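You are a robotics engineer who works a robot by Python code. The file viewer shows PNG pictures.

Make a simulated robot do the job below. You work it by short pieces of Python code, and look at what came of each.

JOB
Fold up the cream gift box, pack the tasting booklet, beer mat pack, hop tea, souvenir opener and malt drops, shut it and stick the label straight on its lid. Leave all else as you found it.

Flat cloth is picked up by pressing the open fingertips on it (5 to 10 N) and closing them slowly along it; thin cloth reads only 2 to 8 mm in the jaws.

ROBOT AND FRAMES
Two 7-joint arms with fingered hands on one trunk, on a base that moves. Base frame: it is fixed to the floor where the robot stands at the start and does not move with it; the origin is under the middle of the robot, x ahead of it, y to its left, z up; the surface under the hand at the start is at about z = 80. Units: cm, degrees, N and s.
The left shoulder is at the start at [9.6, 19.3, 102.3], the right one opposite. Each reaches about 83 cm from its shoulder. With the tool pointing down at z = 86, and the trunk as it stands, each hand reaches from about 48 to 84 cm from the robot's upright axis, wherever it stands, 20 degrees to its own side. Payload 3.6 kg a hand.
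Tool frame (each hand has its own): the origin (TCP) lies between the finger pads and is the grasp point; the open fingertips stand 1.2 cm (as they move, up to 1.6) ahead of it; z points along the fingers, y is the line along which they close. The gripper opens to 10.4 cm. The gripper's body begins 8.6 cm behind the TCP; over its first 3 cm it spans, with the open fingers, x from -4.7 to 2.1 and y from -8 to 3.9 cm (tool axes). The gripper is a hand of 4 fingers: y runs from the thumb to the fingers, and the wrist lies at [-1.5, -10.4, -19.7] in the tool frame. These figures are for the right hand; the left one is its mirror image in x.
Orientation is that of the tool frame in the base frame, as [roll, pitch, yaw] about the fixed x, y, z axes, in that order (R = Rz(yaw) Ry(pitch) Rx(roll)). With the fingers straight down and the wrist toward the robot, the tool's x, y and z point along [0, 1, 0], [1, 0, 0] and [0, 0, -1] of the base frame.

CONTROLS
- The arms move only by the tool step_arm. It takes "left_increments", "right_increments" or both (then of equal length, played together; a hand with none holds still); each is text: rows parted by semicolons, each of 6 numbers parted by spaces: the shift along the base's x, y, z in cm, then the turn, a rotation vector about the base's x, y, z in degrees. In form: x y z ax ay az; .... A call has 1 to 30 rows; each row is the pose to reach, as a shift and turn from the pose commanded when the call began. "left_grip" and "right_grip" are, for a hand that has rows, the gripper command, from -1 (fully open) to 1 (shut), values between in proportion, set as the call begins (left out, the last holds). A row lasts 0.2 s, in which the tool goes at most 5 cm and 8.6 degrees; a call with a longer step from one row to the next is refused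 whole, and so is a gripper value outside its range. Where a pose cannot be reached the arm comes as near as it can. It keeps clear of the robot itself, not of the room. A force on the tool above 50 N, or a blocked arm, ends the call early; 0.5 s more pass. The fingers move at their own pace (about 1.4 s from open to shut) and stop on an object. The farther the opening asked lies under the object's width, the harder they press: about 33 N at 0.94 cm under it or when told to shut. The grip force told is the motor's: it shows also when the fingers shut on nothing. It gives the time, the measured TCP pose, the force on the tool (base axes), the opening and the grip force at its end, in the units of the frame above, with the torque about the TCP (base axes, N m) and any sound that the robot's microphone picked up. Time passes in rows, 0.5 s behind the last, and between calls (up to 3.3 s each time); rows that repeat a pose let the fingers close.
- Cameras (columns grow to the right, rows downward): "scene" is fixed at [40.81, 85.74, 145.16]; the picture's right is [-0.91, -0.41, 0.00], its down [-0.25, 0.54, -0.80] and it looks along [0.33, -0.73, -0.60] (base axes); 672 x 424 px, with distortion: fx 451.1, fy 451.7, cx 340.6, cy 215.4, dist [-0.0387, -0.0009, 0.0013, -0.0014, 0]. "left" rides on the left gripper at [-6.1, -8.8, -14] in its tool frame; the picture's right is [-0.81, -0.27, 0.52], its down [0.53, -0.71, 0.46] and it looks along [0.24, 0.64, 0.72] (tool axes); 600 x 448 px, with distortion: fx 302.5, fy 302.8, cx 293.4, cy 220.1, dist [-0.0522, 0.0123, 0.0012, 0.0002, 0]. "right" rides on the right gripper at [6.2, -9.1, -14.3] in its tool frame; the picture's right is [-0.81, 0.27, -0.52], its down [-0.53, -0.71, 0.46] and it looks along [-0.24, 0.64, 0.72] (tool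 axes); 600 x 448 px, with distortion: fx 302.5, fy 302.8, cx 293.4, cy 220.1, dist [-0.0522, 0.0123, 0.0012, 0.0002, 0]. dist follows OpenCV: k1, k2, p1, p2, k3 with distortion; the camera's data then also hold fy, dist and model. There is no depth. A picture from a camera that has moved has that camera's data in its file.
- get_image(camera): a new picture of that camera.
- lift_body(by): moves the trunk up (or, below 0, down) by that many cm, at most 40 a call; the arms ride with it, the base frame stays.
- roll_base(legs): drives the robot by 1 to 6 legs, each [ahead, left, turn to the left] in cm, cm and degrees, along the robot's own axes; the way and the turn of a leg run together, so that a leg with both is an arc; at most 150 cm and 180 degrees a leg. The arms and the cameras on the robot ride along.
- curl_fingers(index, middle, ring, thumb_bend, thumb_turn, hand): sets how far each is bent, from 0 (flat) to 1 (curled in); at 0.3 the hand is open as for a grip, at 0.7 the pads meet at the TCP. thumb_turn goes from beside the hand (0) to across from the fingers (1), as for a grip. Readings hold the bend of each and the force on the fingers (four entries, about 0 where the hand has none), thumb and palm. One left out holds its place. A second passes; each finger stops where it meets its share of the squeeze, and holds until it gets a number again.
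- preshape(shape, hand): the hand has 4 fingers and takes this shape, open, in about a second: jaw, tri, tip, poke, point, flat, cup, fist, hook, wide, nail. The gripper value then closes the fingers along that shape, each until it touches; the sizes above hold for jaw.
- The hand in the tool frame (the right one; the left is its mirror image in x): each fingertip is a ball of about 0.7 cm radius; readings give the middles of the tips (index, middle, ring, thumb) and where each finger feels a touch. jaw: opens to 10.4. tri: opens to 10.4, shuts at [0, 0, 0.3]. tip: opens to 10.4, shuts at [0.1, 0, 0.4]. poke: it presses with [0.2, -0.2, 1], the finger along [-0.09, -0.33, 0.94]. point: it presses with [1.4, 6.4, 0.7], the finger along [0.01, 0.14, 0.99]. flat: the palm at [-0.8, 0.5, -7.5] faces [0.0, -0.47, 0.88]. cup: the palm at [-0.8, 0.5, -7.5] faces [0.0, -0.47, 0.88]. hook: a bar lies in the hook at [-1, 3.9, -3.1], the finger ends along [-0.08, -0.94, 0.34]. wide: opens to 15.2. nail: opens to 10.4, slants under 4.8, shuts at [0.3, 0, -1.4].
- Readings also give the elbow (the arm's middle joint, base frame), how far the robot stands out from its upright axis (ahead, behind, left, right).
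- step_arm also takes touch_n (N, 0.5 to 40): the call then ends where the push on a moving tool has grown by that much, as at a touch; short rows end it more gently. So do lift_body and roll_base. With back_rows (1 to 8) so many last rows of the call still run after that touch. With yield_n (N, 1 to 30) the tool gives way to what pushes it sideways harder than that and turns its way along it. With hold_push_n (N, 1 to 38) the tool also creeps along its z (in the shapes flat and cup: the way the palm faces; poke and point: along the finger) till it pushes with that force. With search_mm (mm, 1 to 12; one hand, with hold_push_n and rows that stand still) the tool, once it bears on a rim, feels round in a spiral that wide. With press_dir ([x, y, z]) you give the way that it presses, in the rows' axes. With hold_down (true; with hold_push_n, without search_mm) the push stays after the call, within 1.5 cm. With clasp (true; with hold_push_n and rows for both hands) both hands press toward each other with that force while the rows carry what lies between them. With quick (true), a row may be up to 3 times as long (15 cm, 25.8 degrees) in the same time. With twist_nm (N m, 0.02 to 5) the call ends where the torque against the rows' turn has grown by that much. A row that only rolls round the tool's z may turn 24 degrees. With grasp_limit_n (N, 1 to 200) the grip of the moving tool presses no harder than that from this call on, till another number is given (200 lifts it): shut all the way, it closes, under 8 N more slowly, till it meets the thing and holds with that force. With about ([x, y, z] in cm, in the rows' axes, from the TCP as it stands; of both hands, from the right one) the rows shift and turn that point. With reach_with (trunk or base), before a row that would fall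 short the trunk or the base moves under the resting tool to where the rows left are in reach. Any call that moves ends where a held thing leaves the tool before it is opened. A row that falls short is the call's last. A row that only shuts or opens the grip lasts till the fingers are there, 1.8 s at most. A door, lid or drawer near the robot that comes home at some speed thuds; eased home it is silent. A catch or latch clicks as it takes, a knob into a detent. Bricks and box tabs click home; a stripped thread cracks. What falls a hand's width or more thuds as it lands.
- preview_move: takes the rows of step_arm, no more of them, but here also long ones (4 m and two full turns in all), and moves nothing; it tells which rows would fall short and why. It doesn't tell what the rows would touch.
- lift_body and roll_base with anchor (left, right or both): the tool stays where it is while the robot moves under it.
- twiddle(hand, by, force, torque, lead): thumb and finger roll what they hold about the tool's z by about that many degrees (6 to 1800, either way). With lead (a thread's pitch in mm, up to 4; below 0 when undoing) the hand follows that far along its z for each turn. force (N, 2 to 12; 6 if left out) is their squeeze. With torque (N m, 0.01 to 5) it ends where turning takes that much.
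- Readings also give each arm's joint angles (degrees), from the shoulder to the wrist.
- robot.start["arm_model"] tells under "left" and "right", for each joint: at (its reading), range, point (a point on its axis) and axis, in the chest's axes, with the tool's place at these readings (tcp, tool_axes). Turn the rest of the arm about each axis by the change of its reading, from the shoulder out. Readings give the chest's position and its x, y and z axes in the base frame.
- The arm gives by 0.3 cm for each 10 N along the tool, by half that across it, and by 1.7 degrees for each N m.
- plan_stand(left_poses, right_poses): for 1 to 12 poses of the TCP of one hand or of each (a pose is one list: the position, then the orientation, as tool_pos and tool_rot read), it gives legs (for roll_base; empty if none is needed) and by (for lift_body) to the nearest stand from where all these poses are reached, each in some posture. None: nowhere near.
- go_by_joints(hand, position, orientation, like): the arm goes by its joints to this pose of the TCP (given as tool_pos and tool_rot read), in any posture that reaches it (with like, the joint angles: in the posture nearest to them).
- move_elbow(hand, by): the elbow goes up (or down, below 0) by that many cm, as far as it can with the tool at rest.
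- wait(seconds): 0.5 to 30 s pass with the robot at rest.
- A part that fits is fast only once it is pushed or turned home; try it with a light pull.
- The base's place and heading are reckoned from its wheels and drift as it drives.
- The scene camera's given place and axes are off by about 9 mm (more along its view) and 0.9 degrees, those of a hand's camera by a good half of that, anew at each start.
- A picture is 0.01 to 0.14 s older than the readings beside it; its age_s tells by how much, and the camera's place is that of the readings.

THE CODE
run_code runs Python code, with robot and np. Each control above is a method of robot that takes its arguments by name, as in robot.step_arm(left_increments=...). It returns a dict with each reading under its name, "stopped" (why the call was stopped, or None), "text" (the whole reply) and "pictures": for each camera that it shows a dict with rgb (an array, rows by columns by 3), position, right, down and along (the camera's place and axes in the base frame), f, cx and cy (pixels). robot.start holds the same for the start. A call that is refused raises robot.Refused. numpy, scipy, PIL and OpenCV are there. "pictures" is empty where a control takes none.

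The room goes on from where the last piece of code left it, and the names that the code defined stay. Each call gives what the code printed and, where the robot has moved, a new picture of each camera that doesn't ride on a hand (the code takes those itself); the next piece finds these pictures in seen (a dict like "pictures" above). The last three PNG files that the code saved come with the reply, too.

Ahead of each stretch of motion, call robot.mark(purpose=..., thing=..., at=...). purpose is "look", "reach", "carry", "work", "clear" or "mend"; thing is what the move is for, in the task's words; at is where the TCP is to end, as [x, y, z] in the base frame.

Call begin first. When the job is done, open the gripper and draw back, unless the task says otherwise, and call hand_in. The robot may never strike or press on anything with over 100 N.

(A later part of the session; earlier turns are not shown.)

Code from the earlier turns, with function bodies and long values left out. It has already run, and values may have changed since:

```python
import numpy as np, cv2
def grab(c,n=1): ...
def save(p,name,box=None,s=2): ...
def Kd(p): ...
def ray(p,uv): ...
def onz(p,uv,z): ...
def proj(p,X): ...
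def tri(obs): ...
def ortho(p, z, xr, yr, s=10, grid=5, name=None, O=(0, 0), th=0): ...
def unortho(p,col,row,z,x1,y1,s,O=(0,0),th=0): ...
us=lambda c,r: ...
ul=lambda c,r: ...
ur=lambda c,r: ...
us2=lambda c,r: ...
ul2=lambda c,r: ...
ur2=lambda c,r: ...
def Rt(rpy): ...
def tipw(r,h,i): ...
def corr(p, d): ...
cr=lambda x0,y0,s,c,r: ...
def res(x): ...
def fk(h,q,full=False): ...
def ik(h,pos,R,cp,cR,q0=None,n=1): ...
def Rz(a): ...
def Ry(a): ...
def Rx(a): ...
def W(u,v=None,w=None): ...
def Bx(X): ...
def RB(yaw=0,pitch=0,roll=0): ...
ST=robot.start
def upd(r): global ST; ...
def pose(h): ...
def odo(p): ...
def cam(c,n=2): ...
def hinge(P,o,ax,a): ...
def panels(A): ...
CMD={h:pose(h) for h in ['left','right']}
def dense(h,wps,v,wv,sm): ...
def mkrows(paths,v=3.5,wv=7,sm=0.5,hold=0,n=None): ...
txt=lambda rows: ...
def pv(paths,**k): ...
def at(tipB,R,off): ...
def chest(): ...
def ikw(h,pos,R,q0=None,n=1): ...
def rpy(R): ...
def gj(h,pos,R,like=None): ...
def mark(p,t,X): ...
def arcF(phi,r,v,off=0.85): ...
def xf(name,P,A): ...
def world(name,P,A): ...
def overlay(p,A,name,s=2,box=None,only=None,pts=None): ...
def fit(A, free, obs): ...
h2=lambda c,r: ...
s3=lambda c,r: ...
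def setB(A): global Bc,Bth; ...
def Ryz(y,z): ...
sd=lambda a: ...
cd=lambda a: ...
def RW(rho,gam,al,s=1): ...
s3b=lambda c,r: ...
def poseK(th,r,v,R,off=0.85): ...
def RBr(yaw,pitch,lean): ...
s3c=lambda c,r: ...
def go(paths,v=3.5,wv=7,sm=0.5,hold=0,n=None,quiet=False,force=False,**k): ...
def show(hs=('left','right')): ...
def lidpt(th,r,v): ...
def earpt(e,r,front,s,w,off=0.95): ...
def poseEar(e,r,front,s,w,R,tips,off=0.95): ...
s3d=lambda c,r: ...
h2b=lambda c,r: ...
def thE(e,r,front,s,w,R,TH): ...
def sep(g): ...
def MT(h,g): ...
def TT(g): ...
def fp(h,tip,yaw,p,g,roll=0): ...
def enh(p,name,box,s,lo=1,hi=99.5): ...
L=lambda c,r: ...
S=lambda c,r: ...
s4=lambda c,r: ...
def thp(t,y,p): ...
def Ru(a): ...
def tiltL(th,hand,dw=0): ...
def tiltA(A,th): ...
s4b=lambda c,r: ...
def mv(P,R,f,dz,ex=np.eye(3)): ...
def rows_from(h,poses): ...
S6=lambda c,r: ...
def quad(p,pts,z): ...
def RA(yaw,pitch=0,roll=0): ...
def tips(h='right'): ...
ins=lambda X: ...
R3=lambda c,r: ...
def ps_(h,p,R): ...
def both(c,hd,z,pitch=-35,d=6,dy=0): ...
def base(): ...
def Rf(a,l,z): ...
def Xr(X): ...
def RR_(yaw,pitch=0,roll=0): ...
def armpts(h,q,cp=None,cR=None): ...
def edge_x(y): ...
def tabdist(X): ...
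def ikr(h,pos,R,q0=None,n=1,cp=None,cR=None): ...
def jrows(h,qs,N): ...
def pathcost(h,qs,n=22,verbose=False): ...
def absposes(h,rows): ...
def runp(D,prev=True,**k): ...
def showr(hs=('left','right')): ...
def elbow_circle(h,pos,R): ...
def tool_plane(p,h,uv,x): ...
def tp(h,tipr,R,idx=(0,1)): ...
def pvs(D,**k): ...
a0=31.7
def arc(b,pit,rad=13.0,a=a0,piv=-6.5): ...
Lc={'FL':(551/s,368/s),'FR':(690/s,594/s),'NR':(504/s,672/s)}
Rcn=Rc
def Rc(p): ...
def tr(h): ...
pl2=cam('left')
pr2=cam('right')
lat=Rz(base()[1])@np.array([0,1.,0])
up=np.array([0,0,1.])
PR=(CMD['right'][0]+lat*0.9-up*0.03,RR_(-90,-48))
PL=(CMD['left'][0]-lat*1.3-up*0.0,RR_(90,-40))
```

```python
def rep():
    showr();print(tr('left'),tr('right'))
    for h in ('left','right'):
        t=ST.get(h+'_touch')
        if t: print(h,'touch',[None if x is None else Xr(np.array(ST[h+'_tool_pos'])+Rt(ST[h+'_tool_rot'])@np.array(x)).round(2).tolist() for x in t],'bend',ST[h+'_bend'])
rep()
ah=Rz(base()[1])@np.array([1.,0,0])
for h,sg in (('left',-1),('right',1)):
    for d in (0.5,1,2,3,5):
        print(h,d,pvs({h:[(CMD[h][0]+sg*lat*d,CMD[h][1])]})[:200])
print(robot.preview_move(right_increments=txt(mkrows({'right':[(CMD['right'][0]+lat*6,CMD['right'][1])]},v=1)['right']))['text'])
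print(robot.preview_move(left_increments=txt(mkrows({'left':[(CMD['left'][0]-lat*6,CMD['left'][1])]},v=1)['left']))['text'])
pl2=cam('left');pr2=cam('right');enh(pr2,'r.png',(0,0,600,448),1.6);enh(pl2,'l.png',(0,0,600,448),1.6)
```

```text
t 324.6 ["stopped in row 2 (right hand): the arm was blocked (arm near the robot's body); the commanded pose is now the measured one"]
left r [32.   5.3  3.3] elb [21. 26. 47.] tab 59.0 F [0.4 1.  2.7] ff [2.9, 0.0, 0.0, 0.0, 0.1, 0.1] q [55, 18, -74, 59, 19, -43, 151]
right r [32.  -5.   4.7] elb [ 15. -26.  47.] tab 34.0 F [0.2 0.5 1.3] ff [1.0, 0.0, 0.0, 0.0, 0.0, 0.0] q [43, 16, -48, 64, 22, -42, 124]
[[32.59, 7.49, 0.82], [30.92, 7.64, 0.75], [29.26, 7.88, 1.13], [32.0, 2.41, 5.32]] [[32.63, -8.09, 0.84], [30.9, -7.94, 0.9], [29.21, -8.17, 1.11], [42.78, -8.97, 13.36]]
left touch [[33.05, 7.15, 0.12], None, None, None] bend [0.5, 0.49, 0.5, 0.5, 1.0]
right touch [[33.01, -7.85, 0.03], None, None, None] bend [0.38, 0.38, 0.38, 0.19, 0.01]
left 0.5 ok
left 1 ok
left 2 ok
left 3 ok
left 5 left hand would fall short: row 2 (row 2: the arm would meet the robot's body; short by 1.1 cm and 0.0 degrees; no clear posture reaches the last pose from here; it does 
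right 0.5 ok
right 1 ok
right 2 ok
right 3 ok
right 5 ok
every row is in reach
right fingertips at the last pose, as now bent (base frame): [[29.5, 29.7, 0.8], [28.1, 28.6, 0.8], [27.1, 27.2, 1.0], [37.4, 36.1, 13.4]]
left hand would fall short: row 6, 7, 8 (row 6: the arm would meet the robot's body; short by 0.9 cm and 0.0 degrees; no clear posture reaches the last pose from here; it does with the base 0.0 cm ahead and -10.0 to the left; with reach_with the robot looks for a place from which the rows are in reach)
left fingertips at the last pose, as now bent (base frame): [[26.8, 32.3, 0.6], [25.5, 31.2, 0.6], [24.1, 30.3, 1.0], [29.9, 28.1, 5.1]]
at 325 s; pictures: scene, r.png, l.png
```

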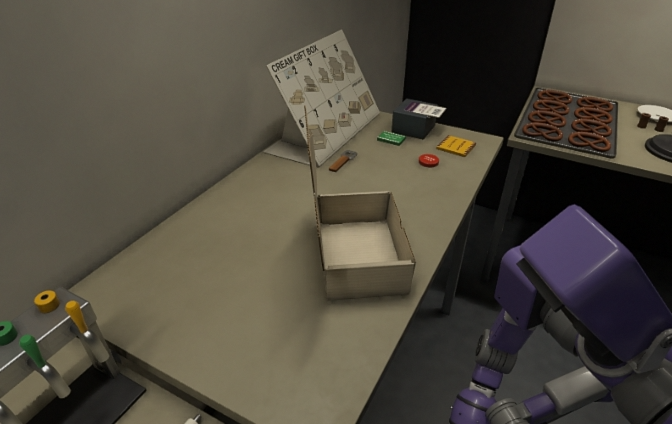

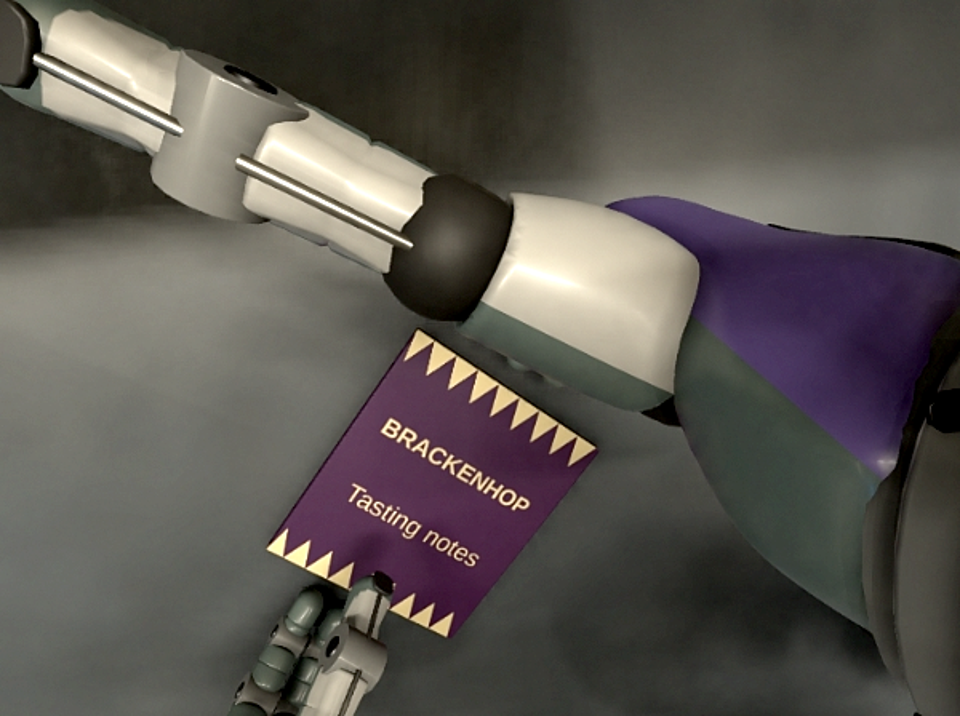

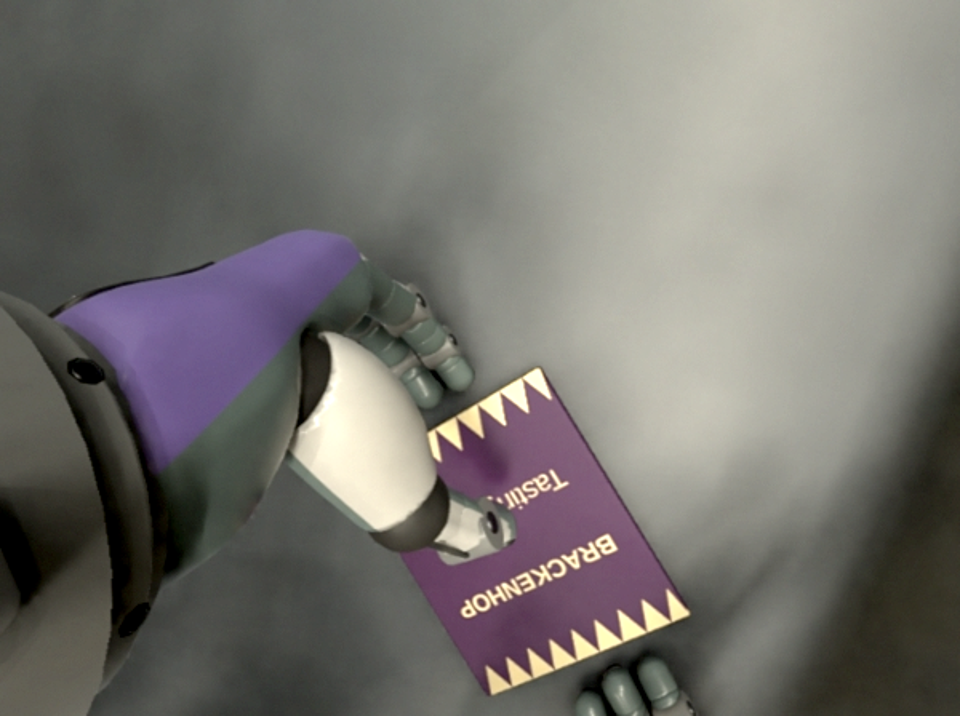

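```python
CMD['left']=pose('left');CMD['right']=pose('right')
PR=(CMD['right'][0]+lat*0.9+ah*1.2+up*0.03,RR_(-90,-48));PL=(CMD['left'][0]-lat*0.7+ah*1.2+up*0.03,RR_(90,-40))
try: go({'left':[PL],'right':[PR]},n=4,sm=0,quiet=True)
except RuntimeError as e: print(e)
rep()
pl2=cam('left');pr2=cam('right');enh(pr2,'r.png',(100,200,400,448),3.5);enh(pl2,'l.png',(220,150,470,448),3.5)
```

```text
t 325.3 stopped in row 2 (right hand): the arm was blocked (arm near the robot's body); the commanded pose is now the measured one ["stopped in row 2 (right hand): the arm was blocked (arm near the robot's body); the commanded pose is now the measured one"]
left B [-30.53  35.76 -76.53] F [ 1.  -0.6 -0.3] w 5.36 ff [0.6, 0.1, 0.0, 0.1, 0.0, 0.0] q [55, 18, -74, 59, 19, -43, 151]
   tips [[-30.6, 38.2, -79.0], [-32.3, 37.7, -79.0], [-34.0, 37.4, -78.7], [-29.7, 33.0, -74.5]]
right B [-27.5   25.79 -75.05] F [0.6 0.1 0. ] w 14.72 ff [0.0, 0.0, 0.0, 0.0, 0.0, 0.0] q [43, 16, -48, 64, 22, -42, 124]
   tips [[-26.2, 23.3, -78.8], [-27.7, 22.6, -78.9], [-29.2, 21.9, -78.7], [-16.0, 25.3, -66.4]]
stopped: stopped in row 2 (right hand): the arm was blocked (arm near the robot's body); the commanded pose is now the measured one
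t 325.3 ["stopped in row 2 (right hand): the arm was blocked (arm near the robot's body); the commanded pose is now the measured one"]
left r [32.   5.3  3.3] elb [21. 26. 47.] tab 58.0 F [ 0.8 -0.9 -0.3] ff [0.6, 0.1, 0.0, 0.1, 0.0, 0.0] q [55, 18, -74, 59, 19, -43, 151]
right r [31.9 -5.1  4.7] elb [ 15. -26.  47.] tab 34.0 F [ 0.6 -0.1  0. ] ff [0.0, 0.0, 0.0, 0.0, 0.0, 0.0] q [43, 16, -48, 64, 22, -42, 124]
[[32.62, 7.6, 0.8], [30.89, 7.65, 0.75], [29.23, 7.89, 1.14], [31.99, 2.42, 5.32]] [[32.43, -7.93, 0.97], [30.84, -8.1, 0.91], [29.15, -8.33, 1.13], [42.75, -9.08, 13.36]]
left touch [[33.05, 7.24, 0.09], None, None, None] bend [0.49, 0.49, 0.5, 0.5, 1.0]
at 325 s; pictures: scene, r.png, l.png
```

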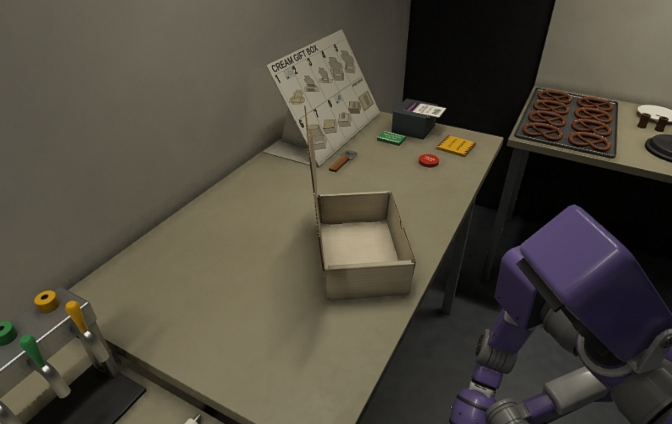

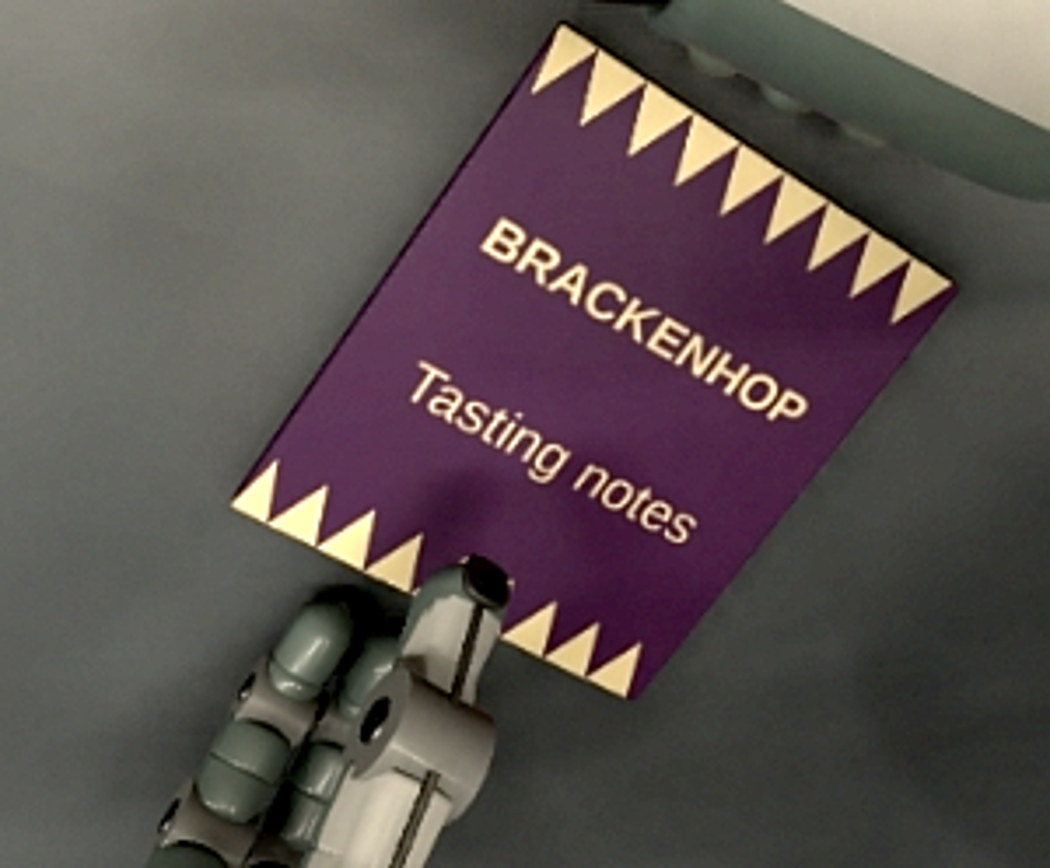

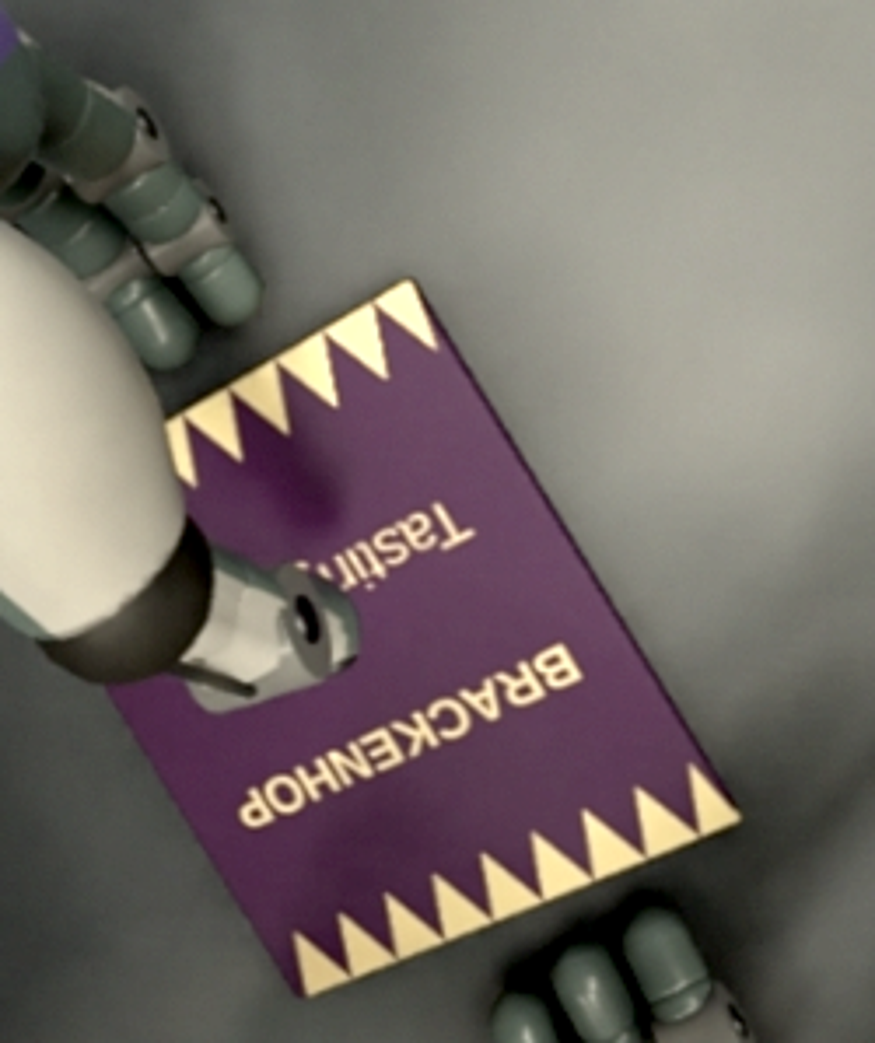

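```python
CMD['left']=pose('left');CMD['right']=pose('right')
PL=(CMD['left'][0]-lat*2.3-ah*0.0+up*0.02,RR_(90,-40))
try: go({'left':[PL]},n=7,sm=0,quiet=True,touch_n=4)
except RuntimeError as e: print(e)
rep()
pl2=cam('left');pr2=cam('right');enh(pr2,'r.png',(100,200,400,448),3.5);enh(pl2,'l.png',(220,150,470,448),3.5)
```

```text
t 327.4 ["stopped in row 6 (left hand): the force on the tool changed by as much as was asked; the commanded pose now lies on the row's line, as far along as the tool got"]
left r [31.9  4.   3.2] elb [25. 25. 48.] tab 56.0 F [0.6 0.1 1. ] ff [1.1, 0.1, 0.0, 0.0, 0.0, 0.0] q [63, 17, -90, 58, 24, -41, 163]
right r [32.  -5.1  4.7] elb [ 15. -26.  47.] tab 34.0 F [-0.7 -0.7  0.4] ff [0.0, 0.0, 0.0, 0.0, 0.0, 0.0] q [43, 16, -48, 64, 22, -42, 124]
[[32.5, 6.29, 0.77], [30.77, 6.4, 0.7], [29.11, 6.64, 1.09], [31.87, 1.17, 5.27]] [[32.55, -8.14, 0.87], [30.85, -8.09, 0.91], [29.16, -8.33, 1.13], [42.75, -9.08, 13.36]]
left touch [[32.9, 6.02, 0.05], None, None, None] bend [0.5, 0.49, 0.5, 0.49, 1.0]
at 327 s; pictures: scene, r.png, l.png
```

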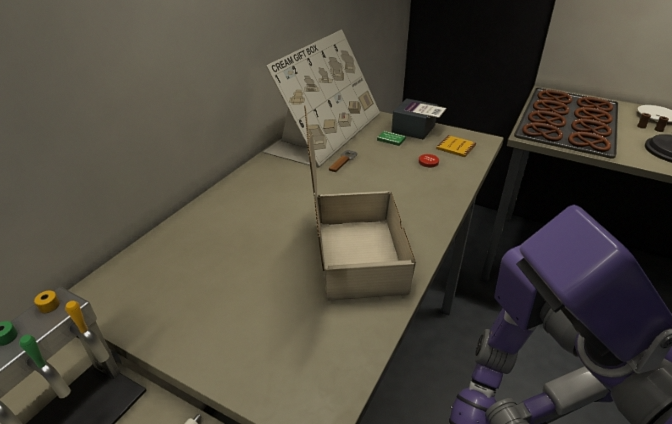

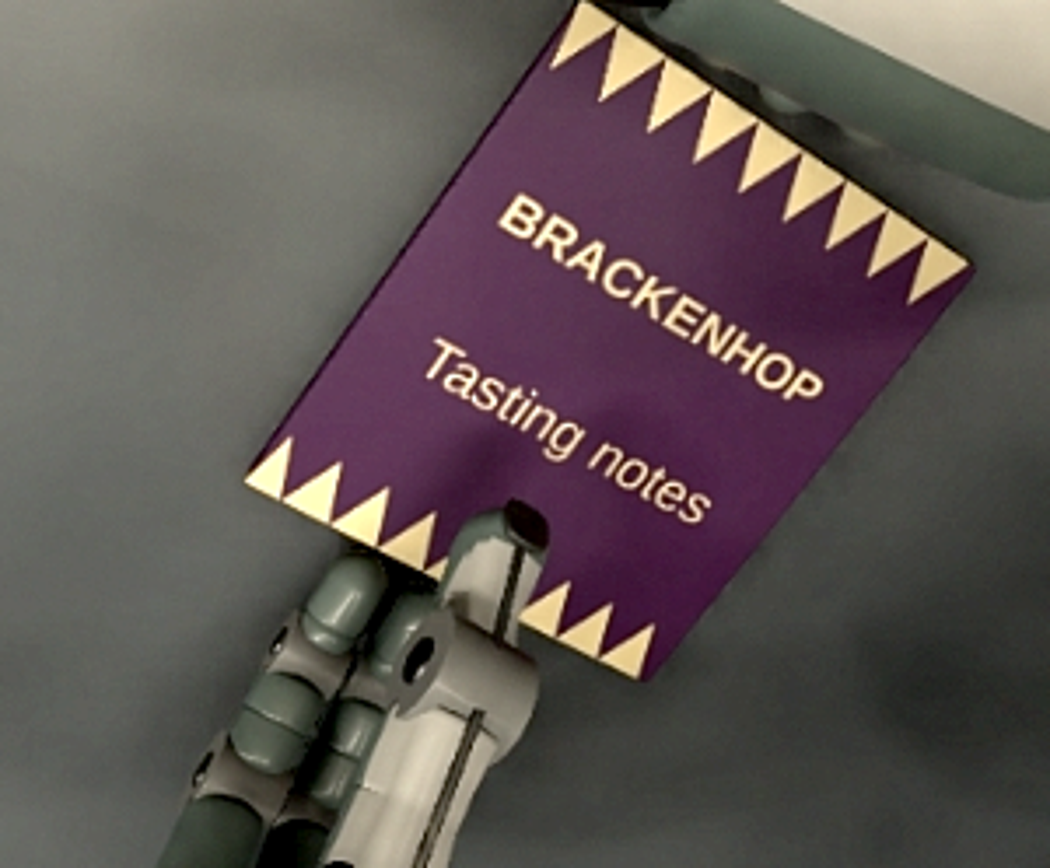

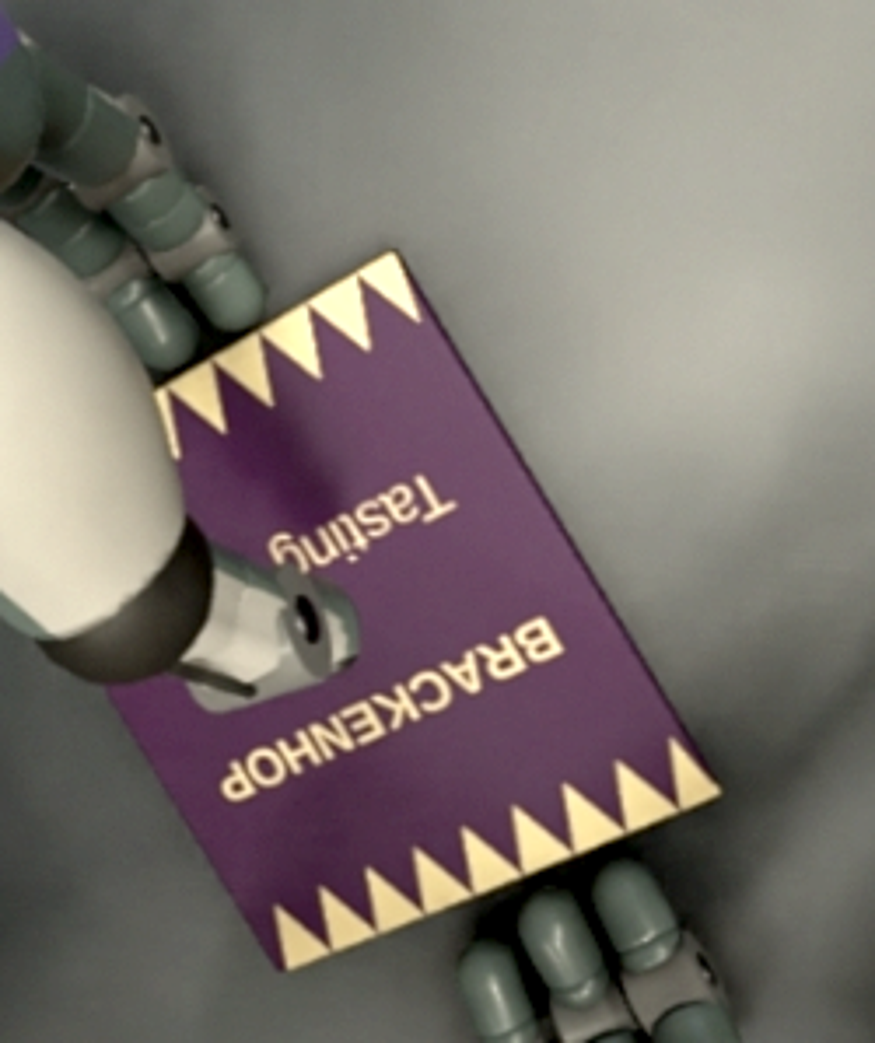

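```python
r=upd(robot.roll_base(legs=[[-5,0,0]],anchor='both'))
CMD['left']=pose('left');CMD['right']=pose('right')
print(ST['robot x, y, heading'],r['stopped']);rep()
pl2=cam('left');pr2=cam('right');enh(pr2,'r.png',(100,200,400,448),3.5);enh(pl2,'l.png',(220,150,470,448),3.5)
```

```text
[0.78, 5.63, 43.0] None
t 329.2 
left r [36.7  4.3  3.2] elb [27. 24. 48.] tab 56.0 F [-1.9  0.4  3. ] ff [0.8, 2.4, 0.0, 0.0, 0.1, 0.0] q [67, 14, -88, 51, 32, -39, 154]
right r [36.7 -4.9  4.8] elb [ 19. -24.  47.] tab 35.0 F [ 0.  -0.4 -0.4] ff [0.0, 0.0, 0.0, 0.0, 0.0, 0.0] q [49, 13, -46, 57, 27, -43, 119]
[[37.29, 6.57, 0.72], [35.52, 6.57, 0.73], [33.89, 6.89, 1.02], [36.66, 1.45, 5.23]] [[37.34, -7.87, 0.91], [35.64, -7.83, 0.95], [33.95, -8.07, 1.17], [47.54, -8.75, 13.4]]
left touch [[37.56, 6.24, 0.09], [35.46, 8.35, 0.02], None, None] bend [0.5, 0.5, 0.5, 0.49, 1.0]
at 329 s; pictures: scene, r.png, l.png
```

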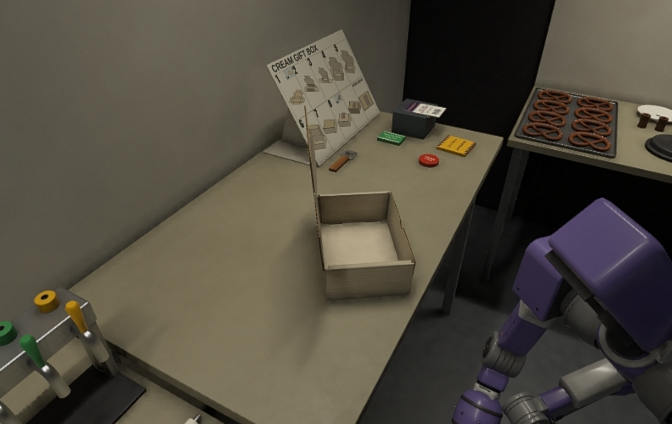

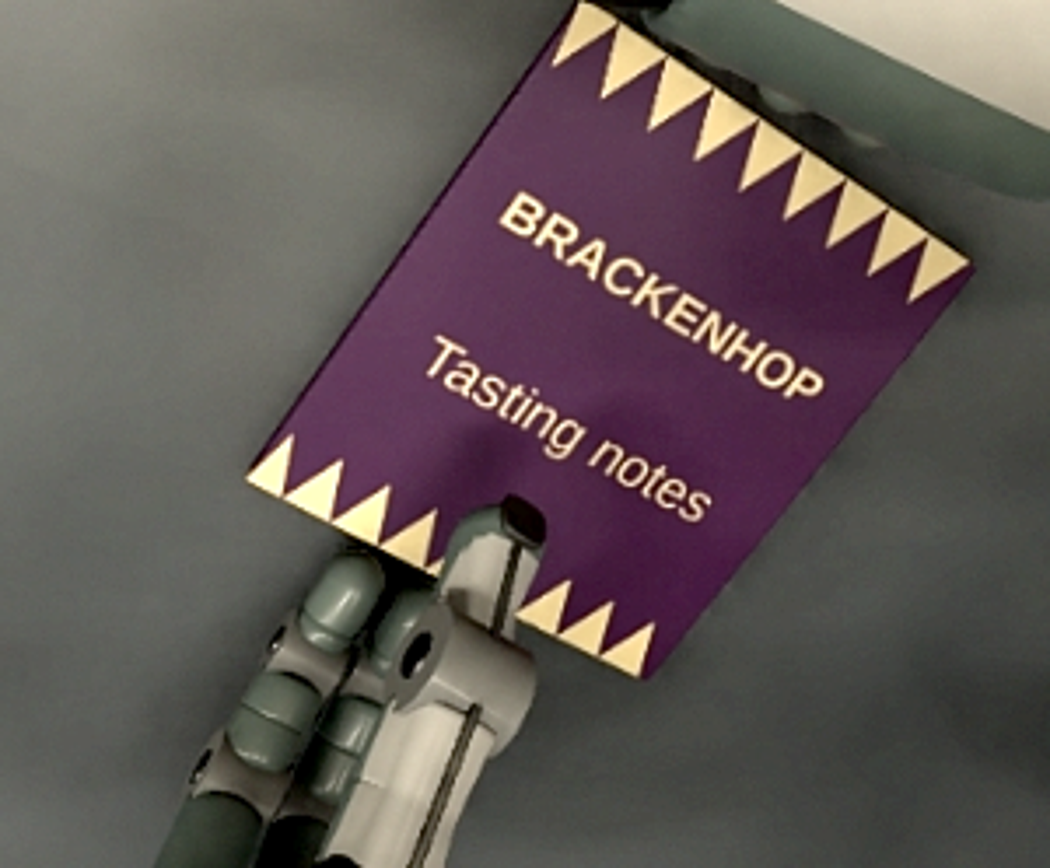

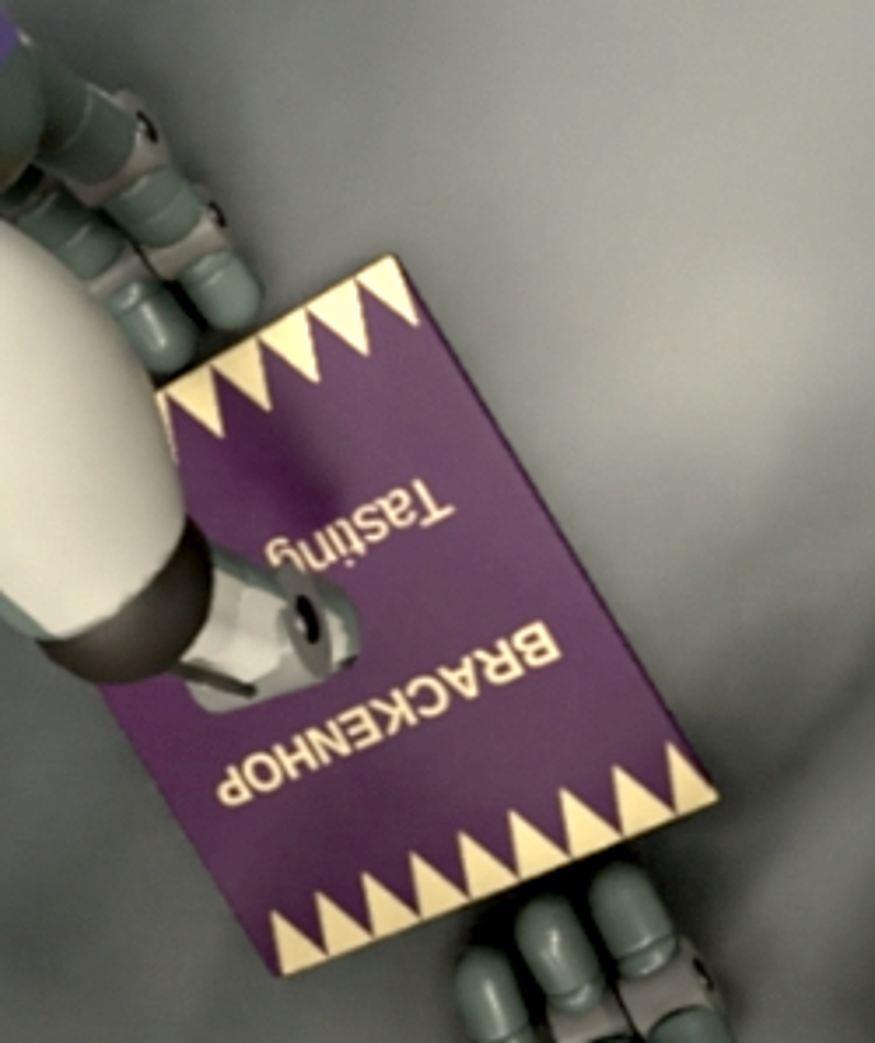

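```python
ah=Rz(base()[1])@np.array([1.,0,0]);lat=Rz(base()[1])@np.array([0,1.,0])
PR=(CMD['right'][0]+lat*0.7-up*0.08,CMD['right'][1])
try: go({'right':[PR]},n=3,sm=0,hold=3,quiet=True,hold_push_n=4,press_dir=lat.round(4).tolist())
except RuntimeError as e: print(e)
rep()
pl2=cam('left');pr2=cam('right');enh(pr2,'r.png',(100,200,400,448),3.5);enh(pl2,'l.png',(220,150,470,448),3.5)
```

```text
right off by 0.16 0.6
t 330.9 
left r [36.7  4.4  3.2] elb [27. 24. 48.] tab 56.0 F [-0.1  1.8  2.8] ff [2.3, 2.9, 0.0, 0.0, 0.1, 0.1] q [67, 14, -88, 51, 32, -40, 154]
right r [36.7 -4.   4.6] elb [ 19. -24.  47.] tab 35.0 F [-0.  -3.8  1.4] ff [1.6, 3.1, 0.0, 0.0, 0.0, 0.0] q [50, 12, -46, 56, 24, -43, 120]
[[37.34, 6.68, 0.72], [35.61, 6.71, 0.66], [33.94, 7.0, 1.02], [36.7, 1.53, 5.2]] [[37.39, -7.02, 0.78], [35.56, -6.98, 0.78], [33.91, -7.27, 1.04], [47.51, -7.84, 13.27]]
left touch [[37.49, 6.24, 0.17], [35.61, 6.38, 0.15], None, None] bend [0.5, 0.49, 0.5, 0.49, 1.0]
right touch [[37.45, -6.53, 0.47], [35.72, -6.36, 0.46], None, None] bend [0.39, 0.39, 0.38, 0.17, 0.02]
at 331 s; pictures: scene, r.png, l.png
```

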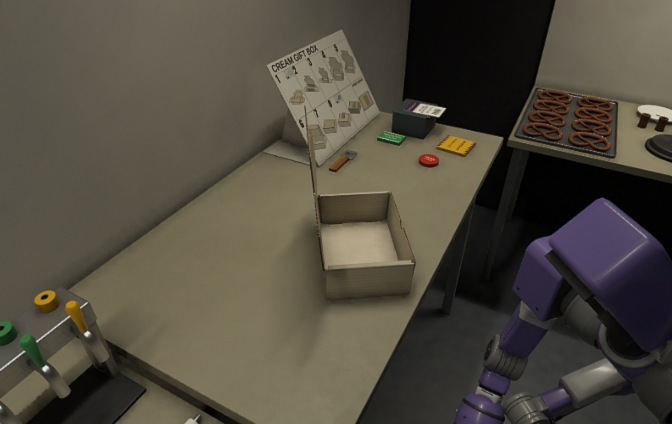

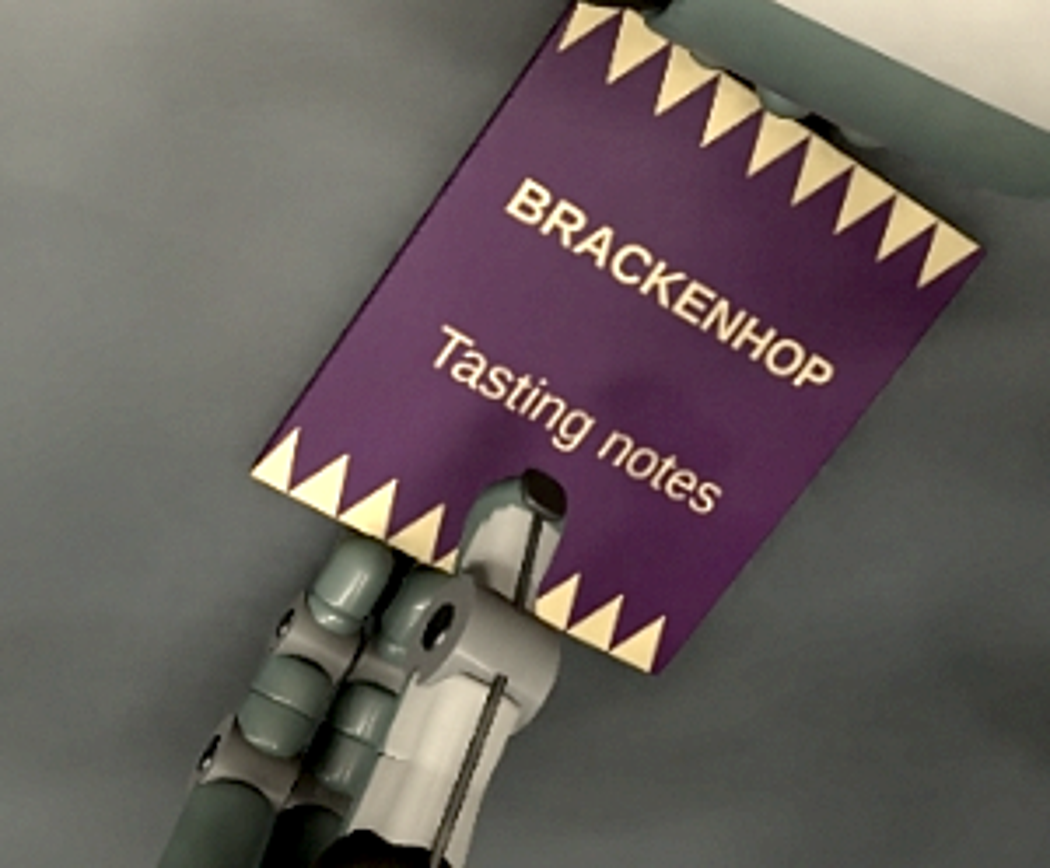

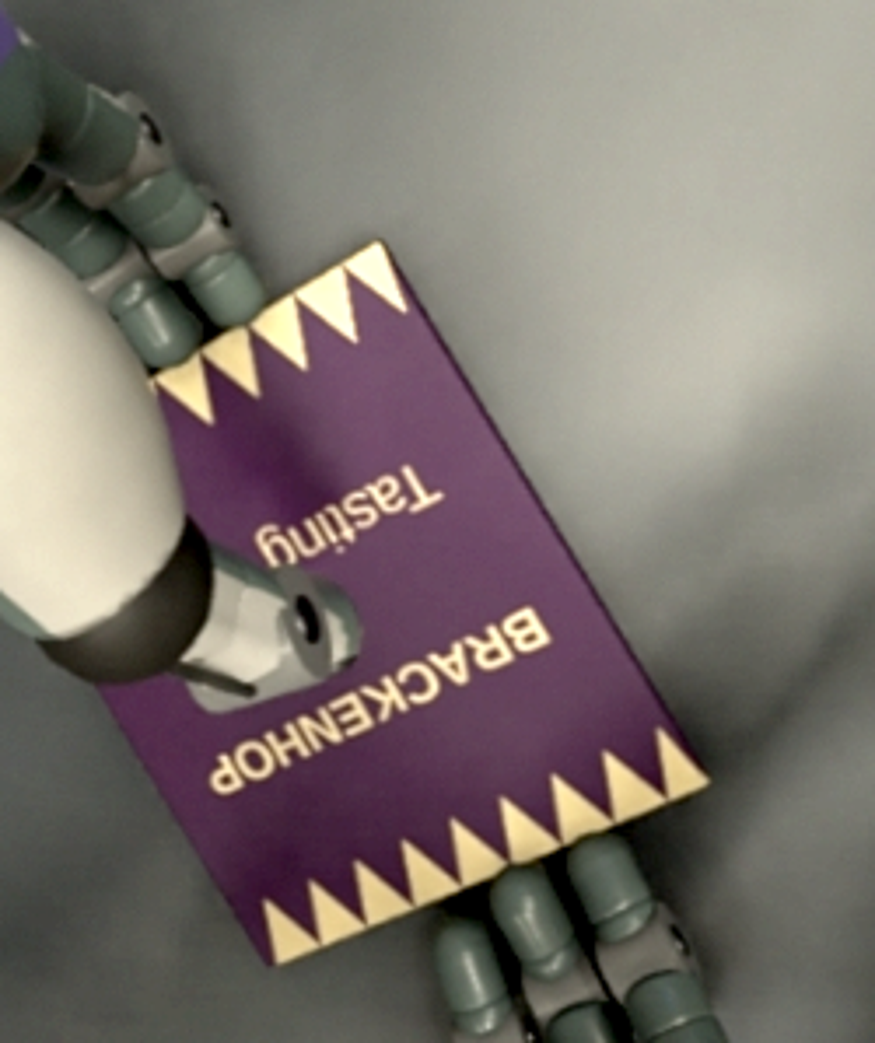

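```python
robot.mark(purpose='mend',thing='tasting booklet',at=np.round(Rf(36.7,3.5,8),1).tolist())
go({'right':[(CMD['right'][0]+lat*0.05,CMD['right'][1])]},n=1,sm=0,hold=1,quiet=True,hold_push_n=5,press_dir=lat.round(4).tolist(),hold_down=True)
c0=np.mean(tr('left')[:2],0);offL=np.mean([ST['left_fingertips'][i] for i in (0,1)],0)
piv=np.array([-6.42,0.5]);s0=c0[1]-piv[0]-0.1
def arcp(b,pit,ds=0,dn=0):
    br=np.radians(b);n=0.19-0.7*np.radians(b-40-pit)+dn;s=s0+ds
    R=RR_(90,pit);c=Rf(c0[0],piv[0]+s*np.cos(br)-n*np.sin(br),piv[1]+s*np.sin(br)+n*np.cos(br))
    return (c-R@offL,R)
P=[arcp(b,p) for b,p in ((1,-40),(2.5,-40.5),(5,-42),(8,-44.5),(11,-47.5),(14,-51),(16,-53.5),(17,-55))]
r=runp({'left':P});rep()
pl2=cam('left');pr2=cam('right');enh(pr2,'r.png',(100,200,400,448),3.5);enh(pl2,'l.png',(220,150,470,448),3.5)
```

```text
right off by 0.16 0.2
t 333.9 
left r [36.7  4.8  7. ] elb [26. 30. 50.] tab 60.0 F [-1.2  5.8  0.7] ff [0.0, 5.6, 0.0, 0.1, 0.0, 0.0] q [67, 26, -88, 64, 48, -28, 140]
right r [36.9 -3.8  4.8] elb [ 19. -23.  46.] tab 35.0 F [ 1.2 -5.3  5.1] ff [7.9, 0.0, 0.1, 0.0, 0.0, 0.0] q [50, 12, -46, 56, 24, -44, 121]
[[37.3, 6.42, 4.11], [35.62, 6.43, 4.24], [33.97, 6.84, 4.28], [36.68, 2.61, 9.75]] [[37.16, -6.71, 0.88], [35.52, -6.86, 0.95], [34.19, -7.05, 1.16], [47.75, -7.43, 13.58]]
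left touch [None, [35.5, 5.73, 3.91], None, None] bend [0.5, 0.51, 0.5, 0.49, 1.0]
right touch [[37.26, -6.42, 0.53], None, None, None] bend [0.37, 0.38, 0.38, 0.17, 0.02]
at 334 s; pictures: scene, r.png, l.png
```

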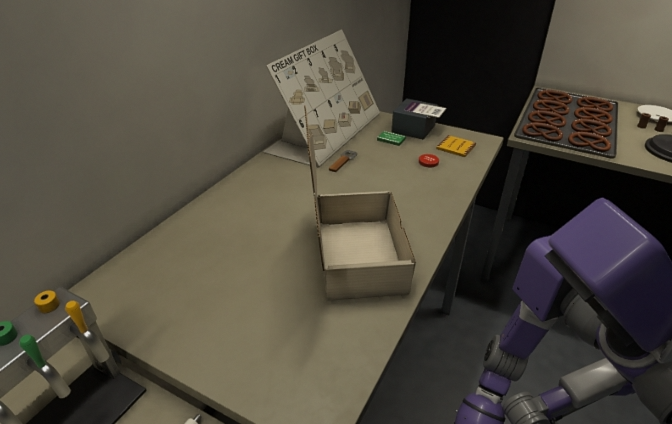

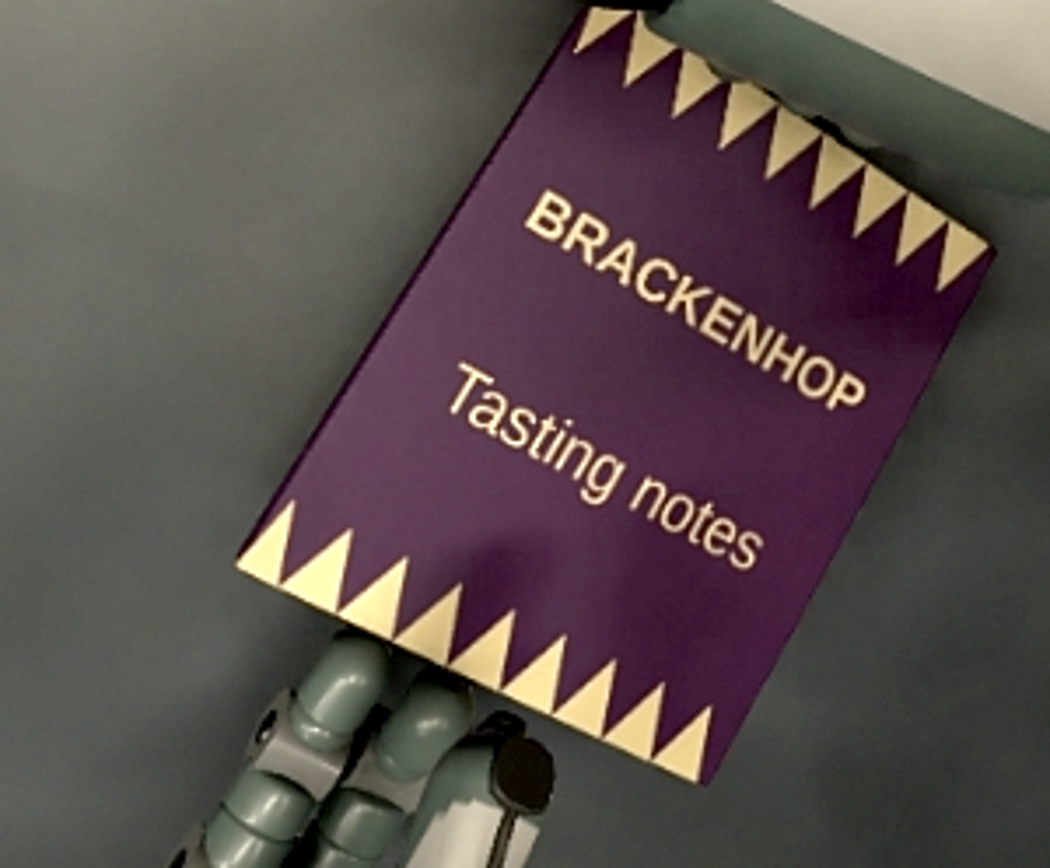

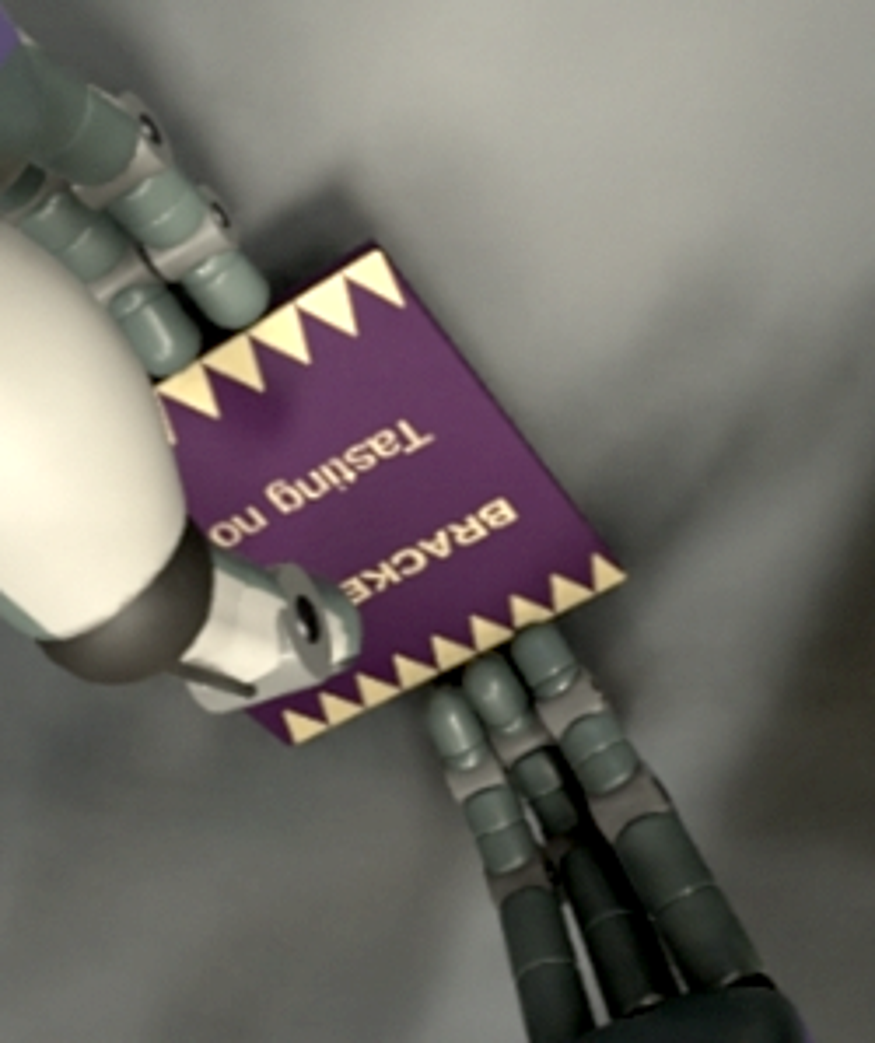

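```python
def c35(x0,y0,c,r,s=3.5): return (x0+c/s-0.5+0.5/s,y0+r/s-0.5+0.5/s)
X,e=tri([(pl2,c35(220,150,381,249)),(pr2,c35(100,200,236,566))]);print('FL top',Xr(X).round(2),e)
X,e=tri([(pl2,c35(220,150,291,744)),(pr2,c35(100,200,991,247))]);print('NR top',Xr(X).round(2),e)
enh(pr2,'r.png',(150,340,290,448),7);enh(pl2,'l.png',(240,190,350,290),8)
```

```text
FL top [40.27  5.65  3.68] [array([ 0.6, -0.4]), array([0.6, 0.4])]
NR top [29.67 -6.25  0.09] [array([ 1. , -1.2]), array([1.7, 1.1])]
at 334 s; pictures: r.png, l.png
```

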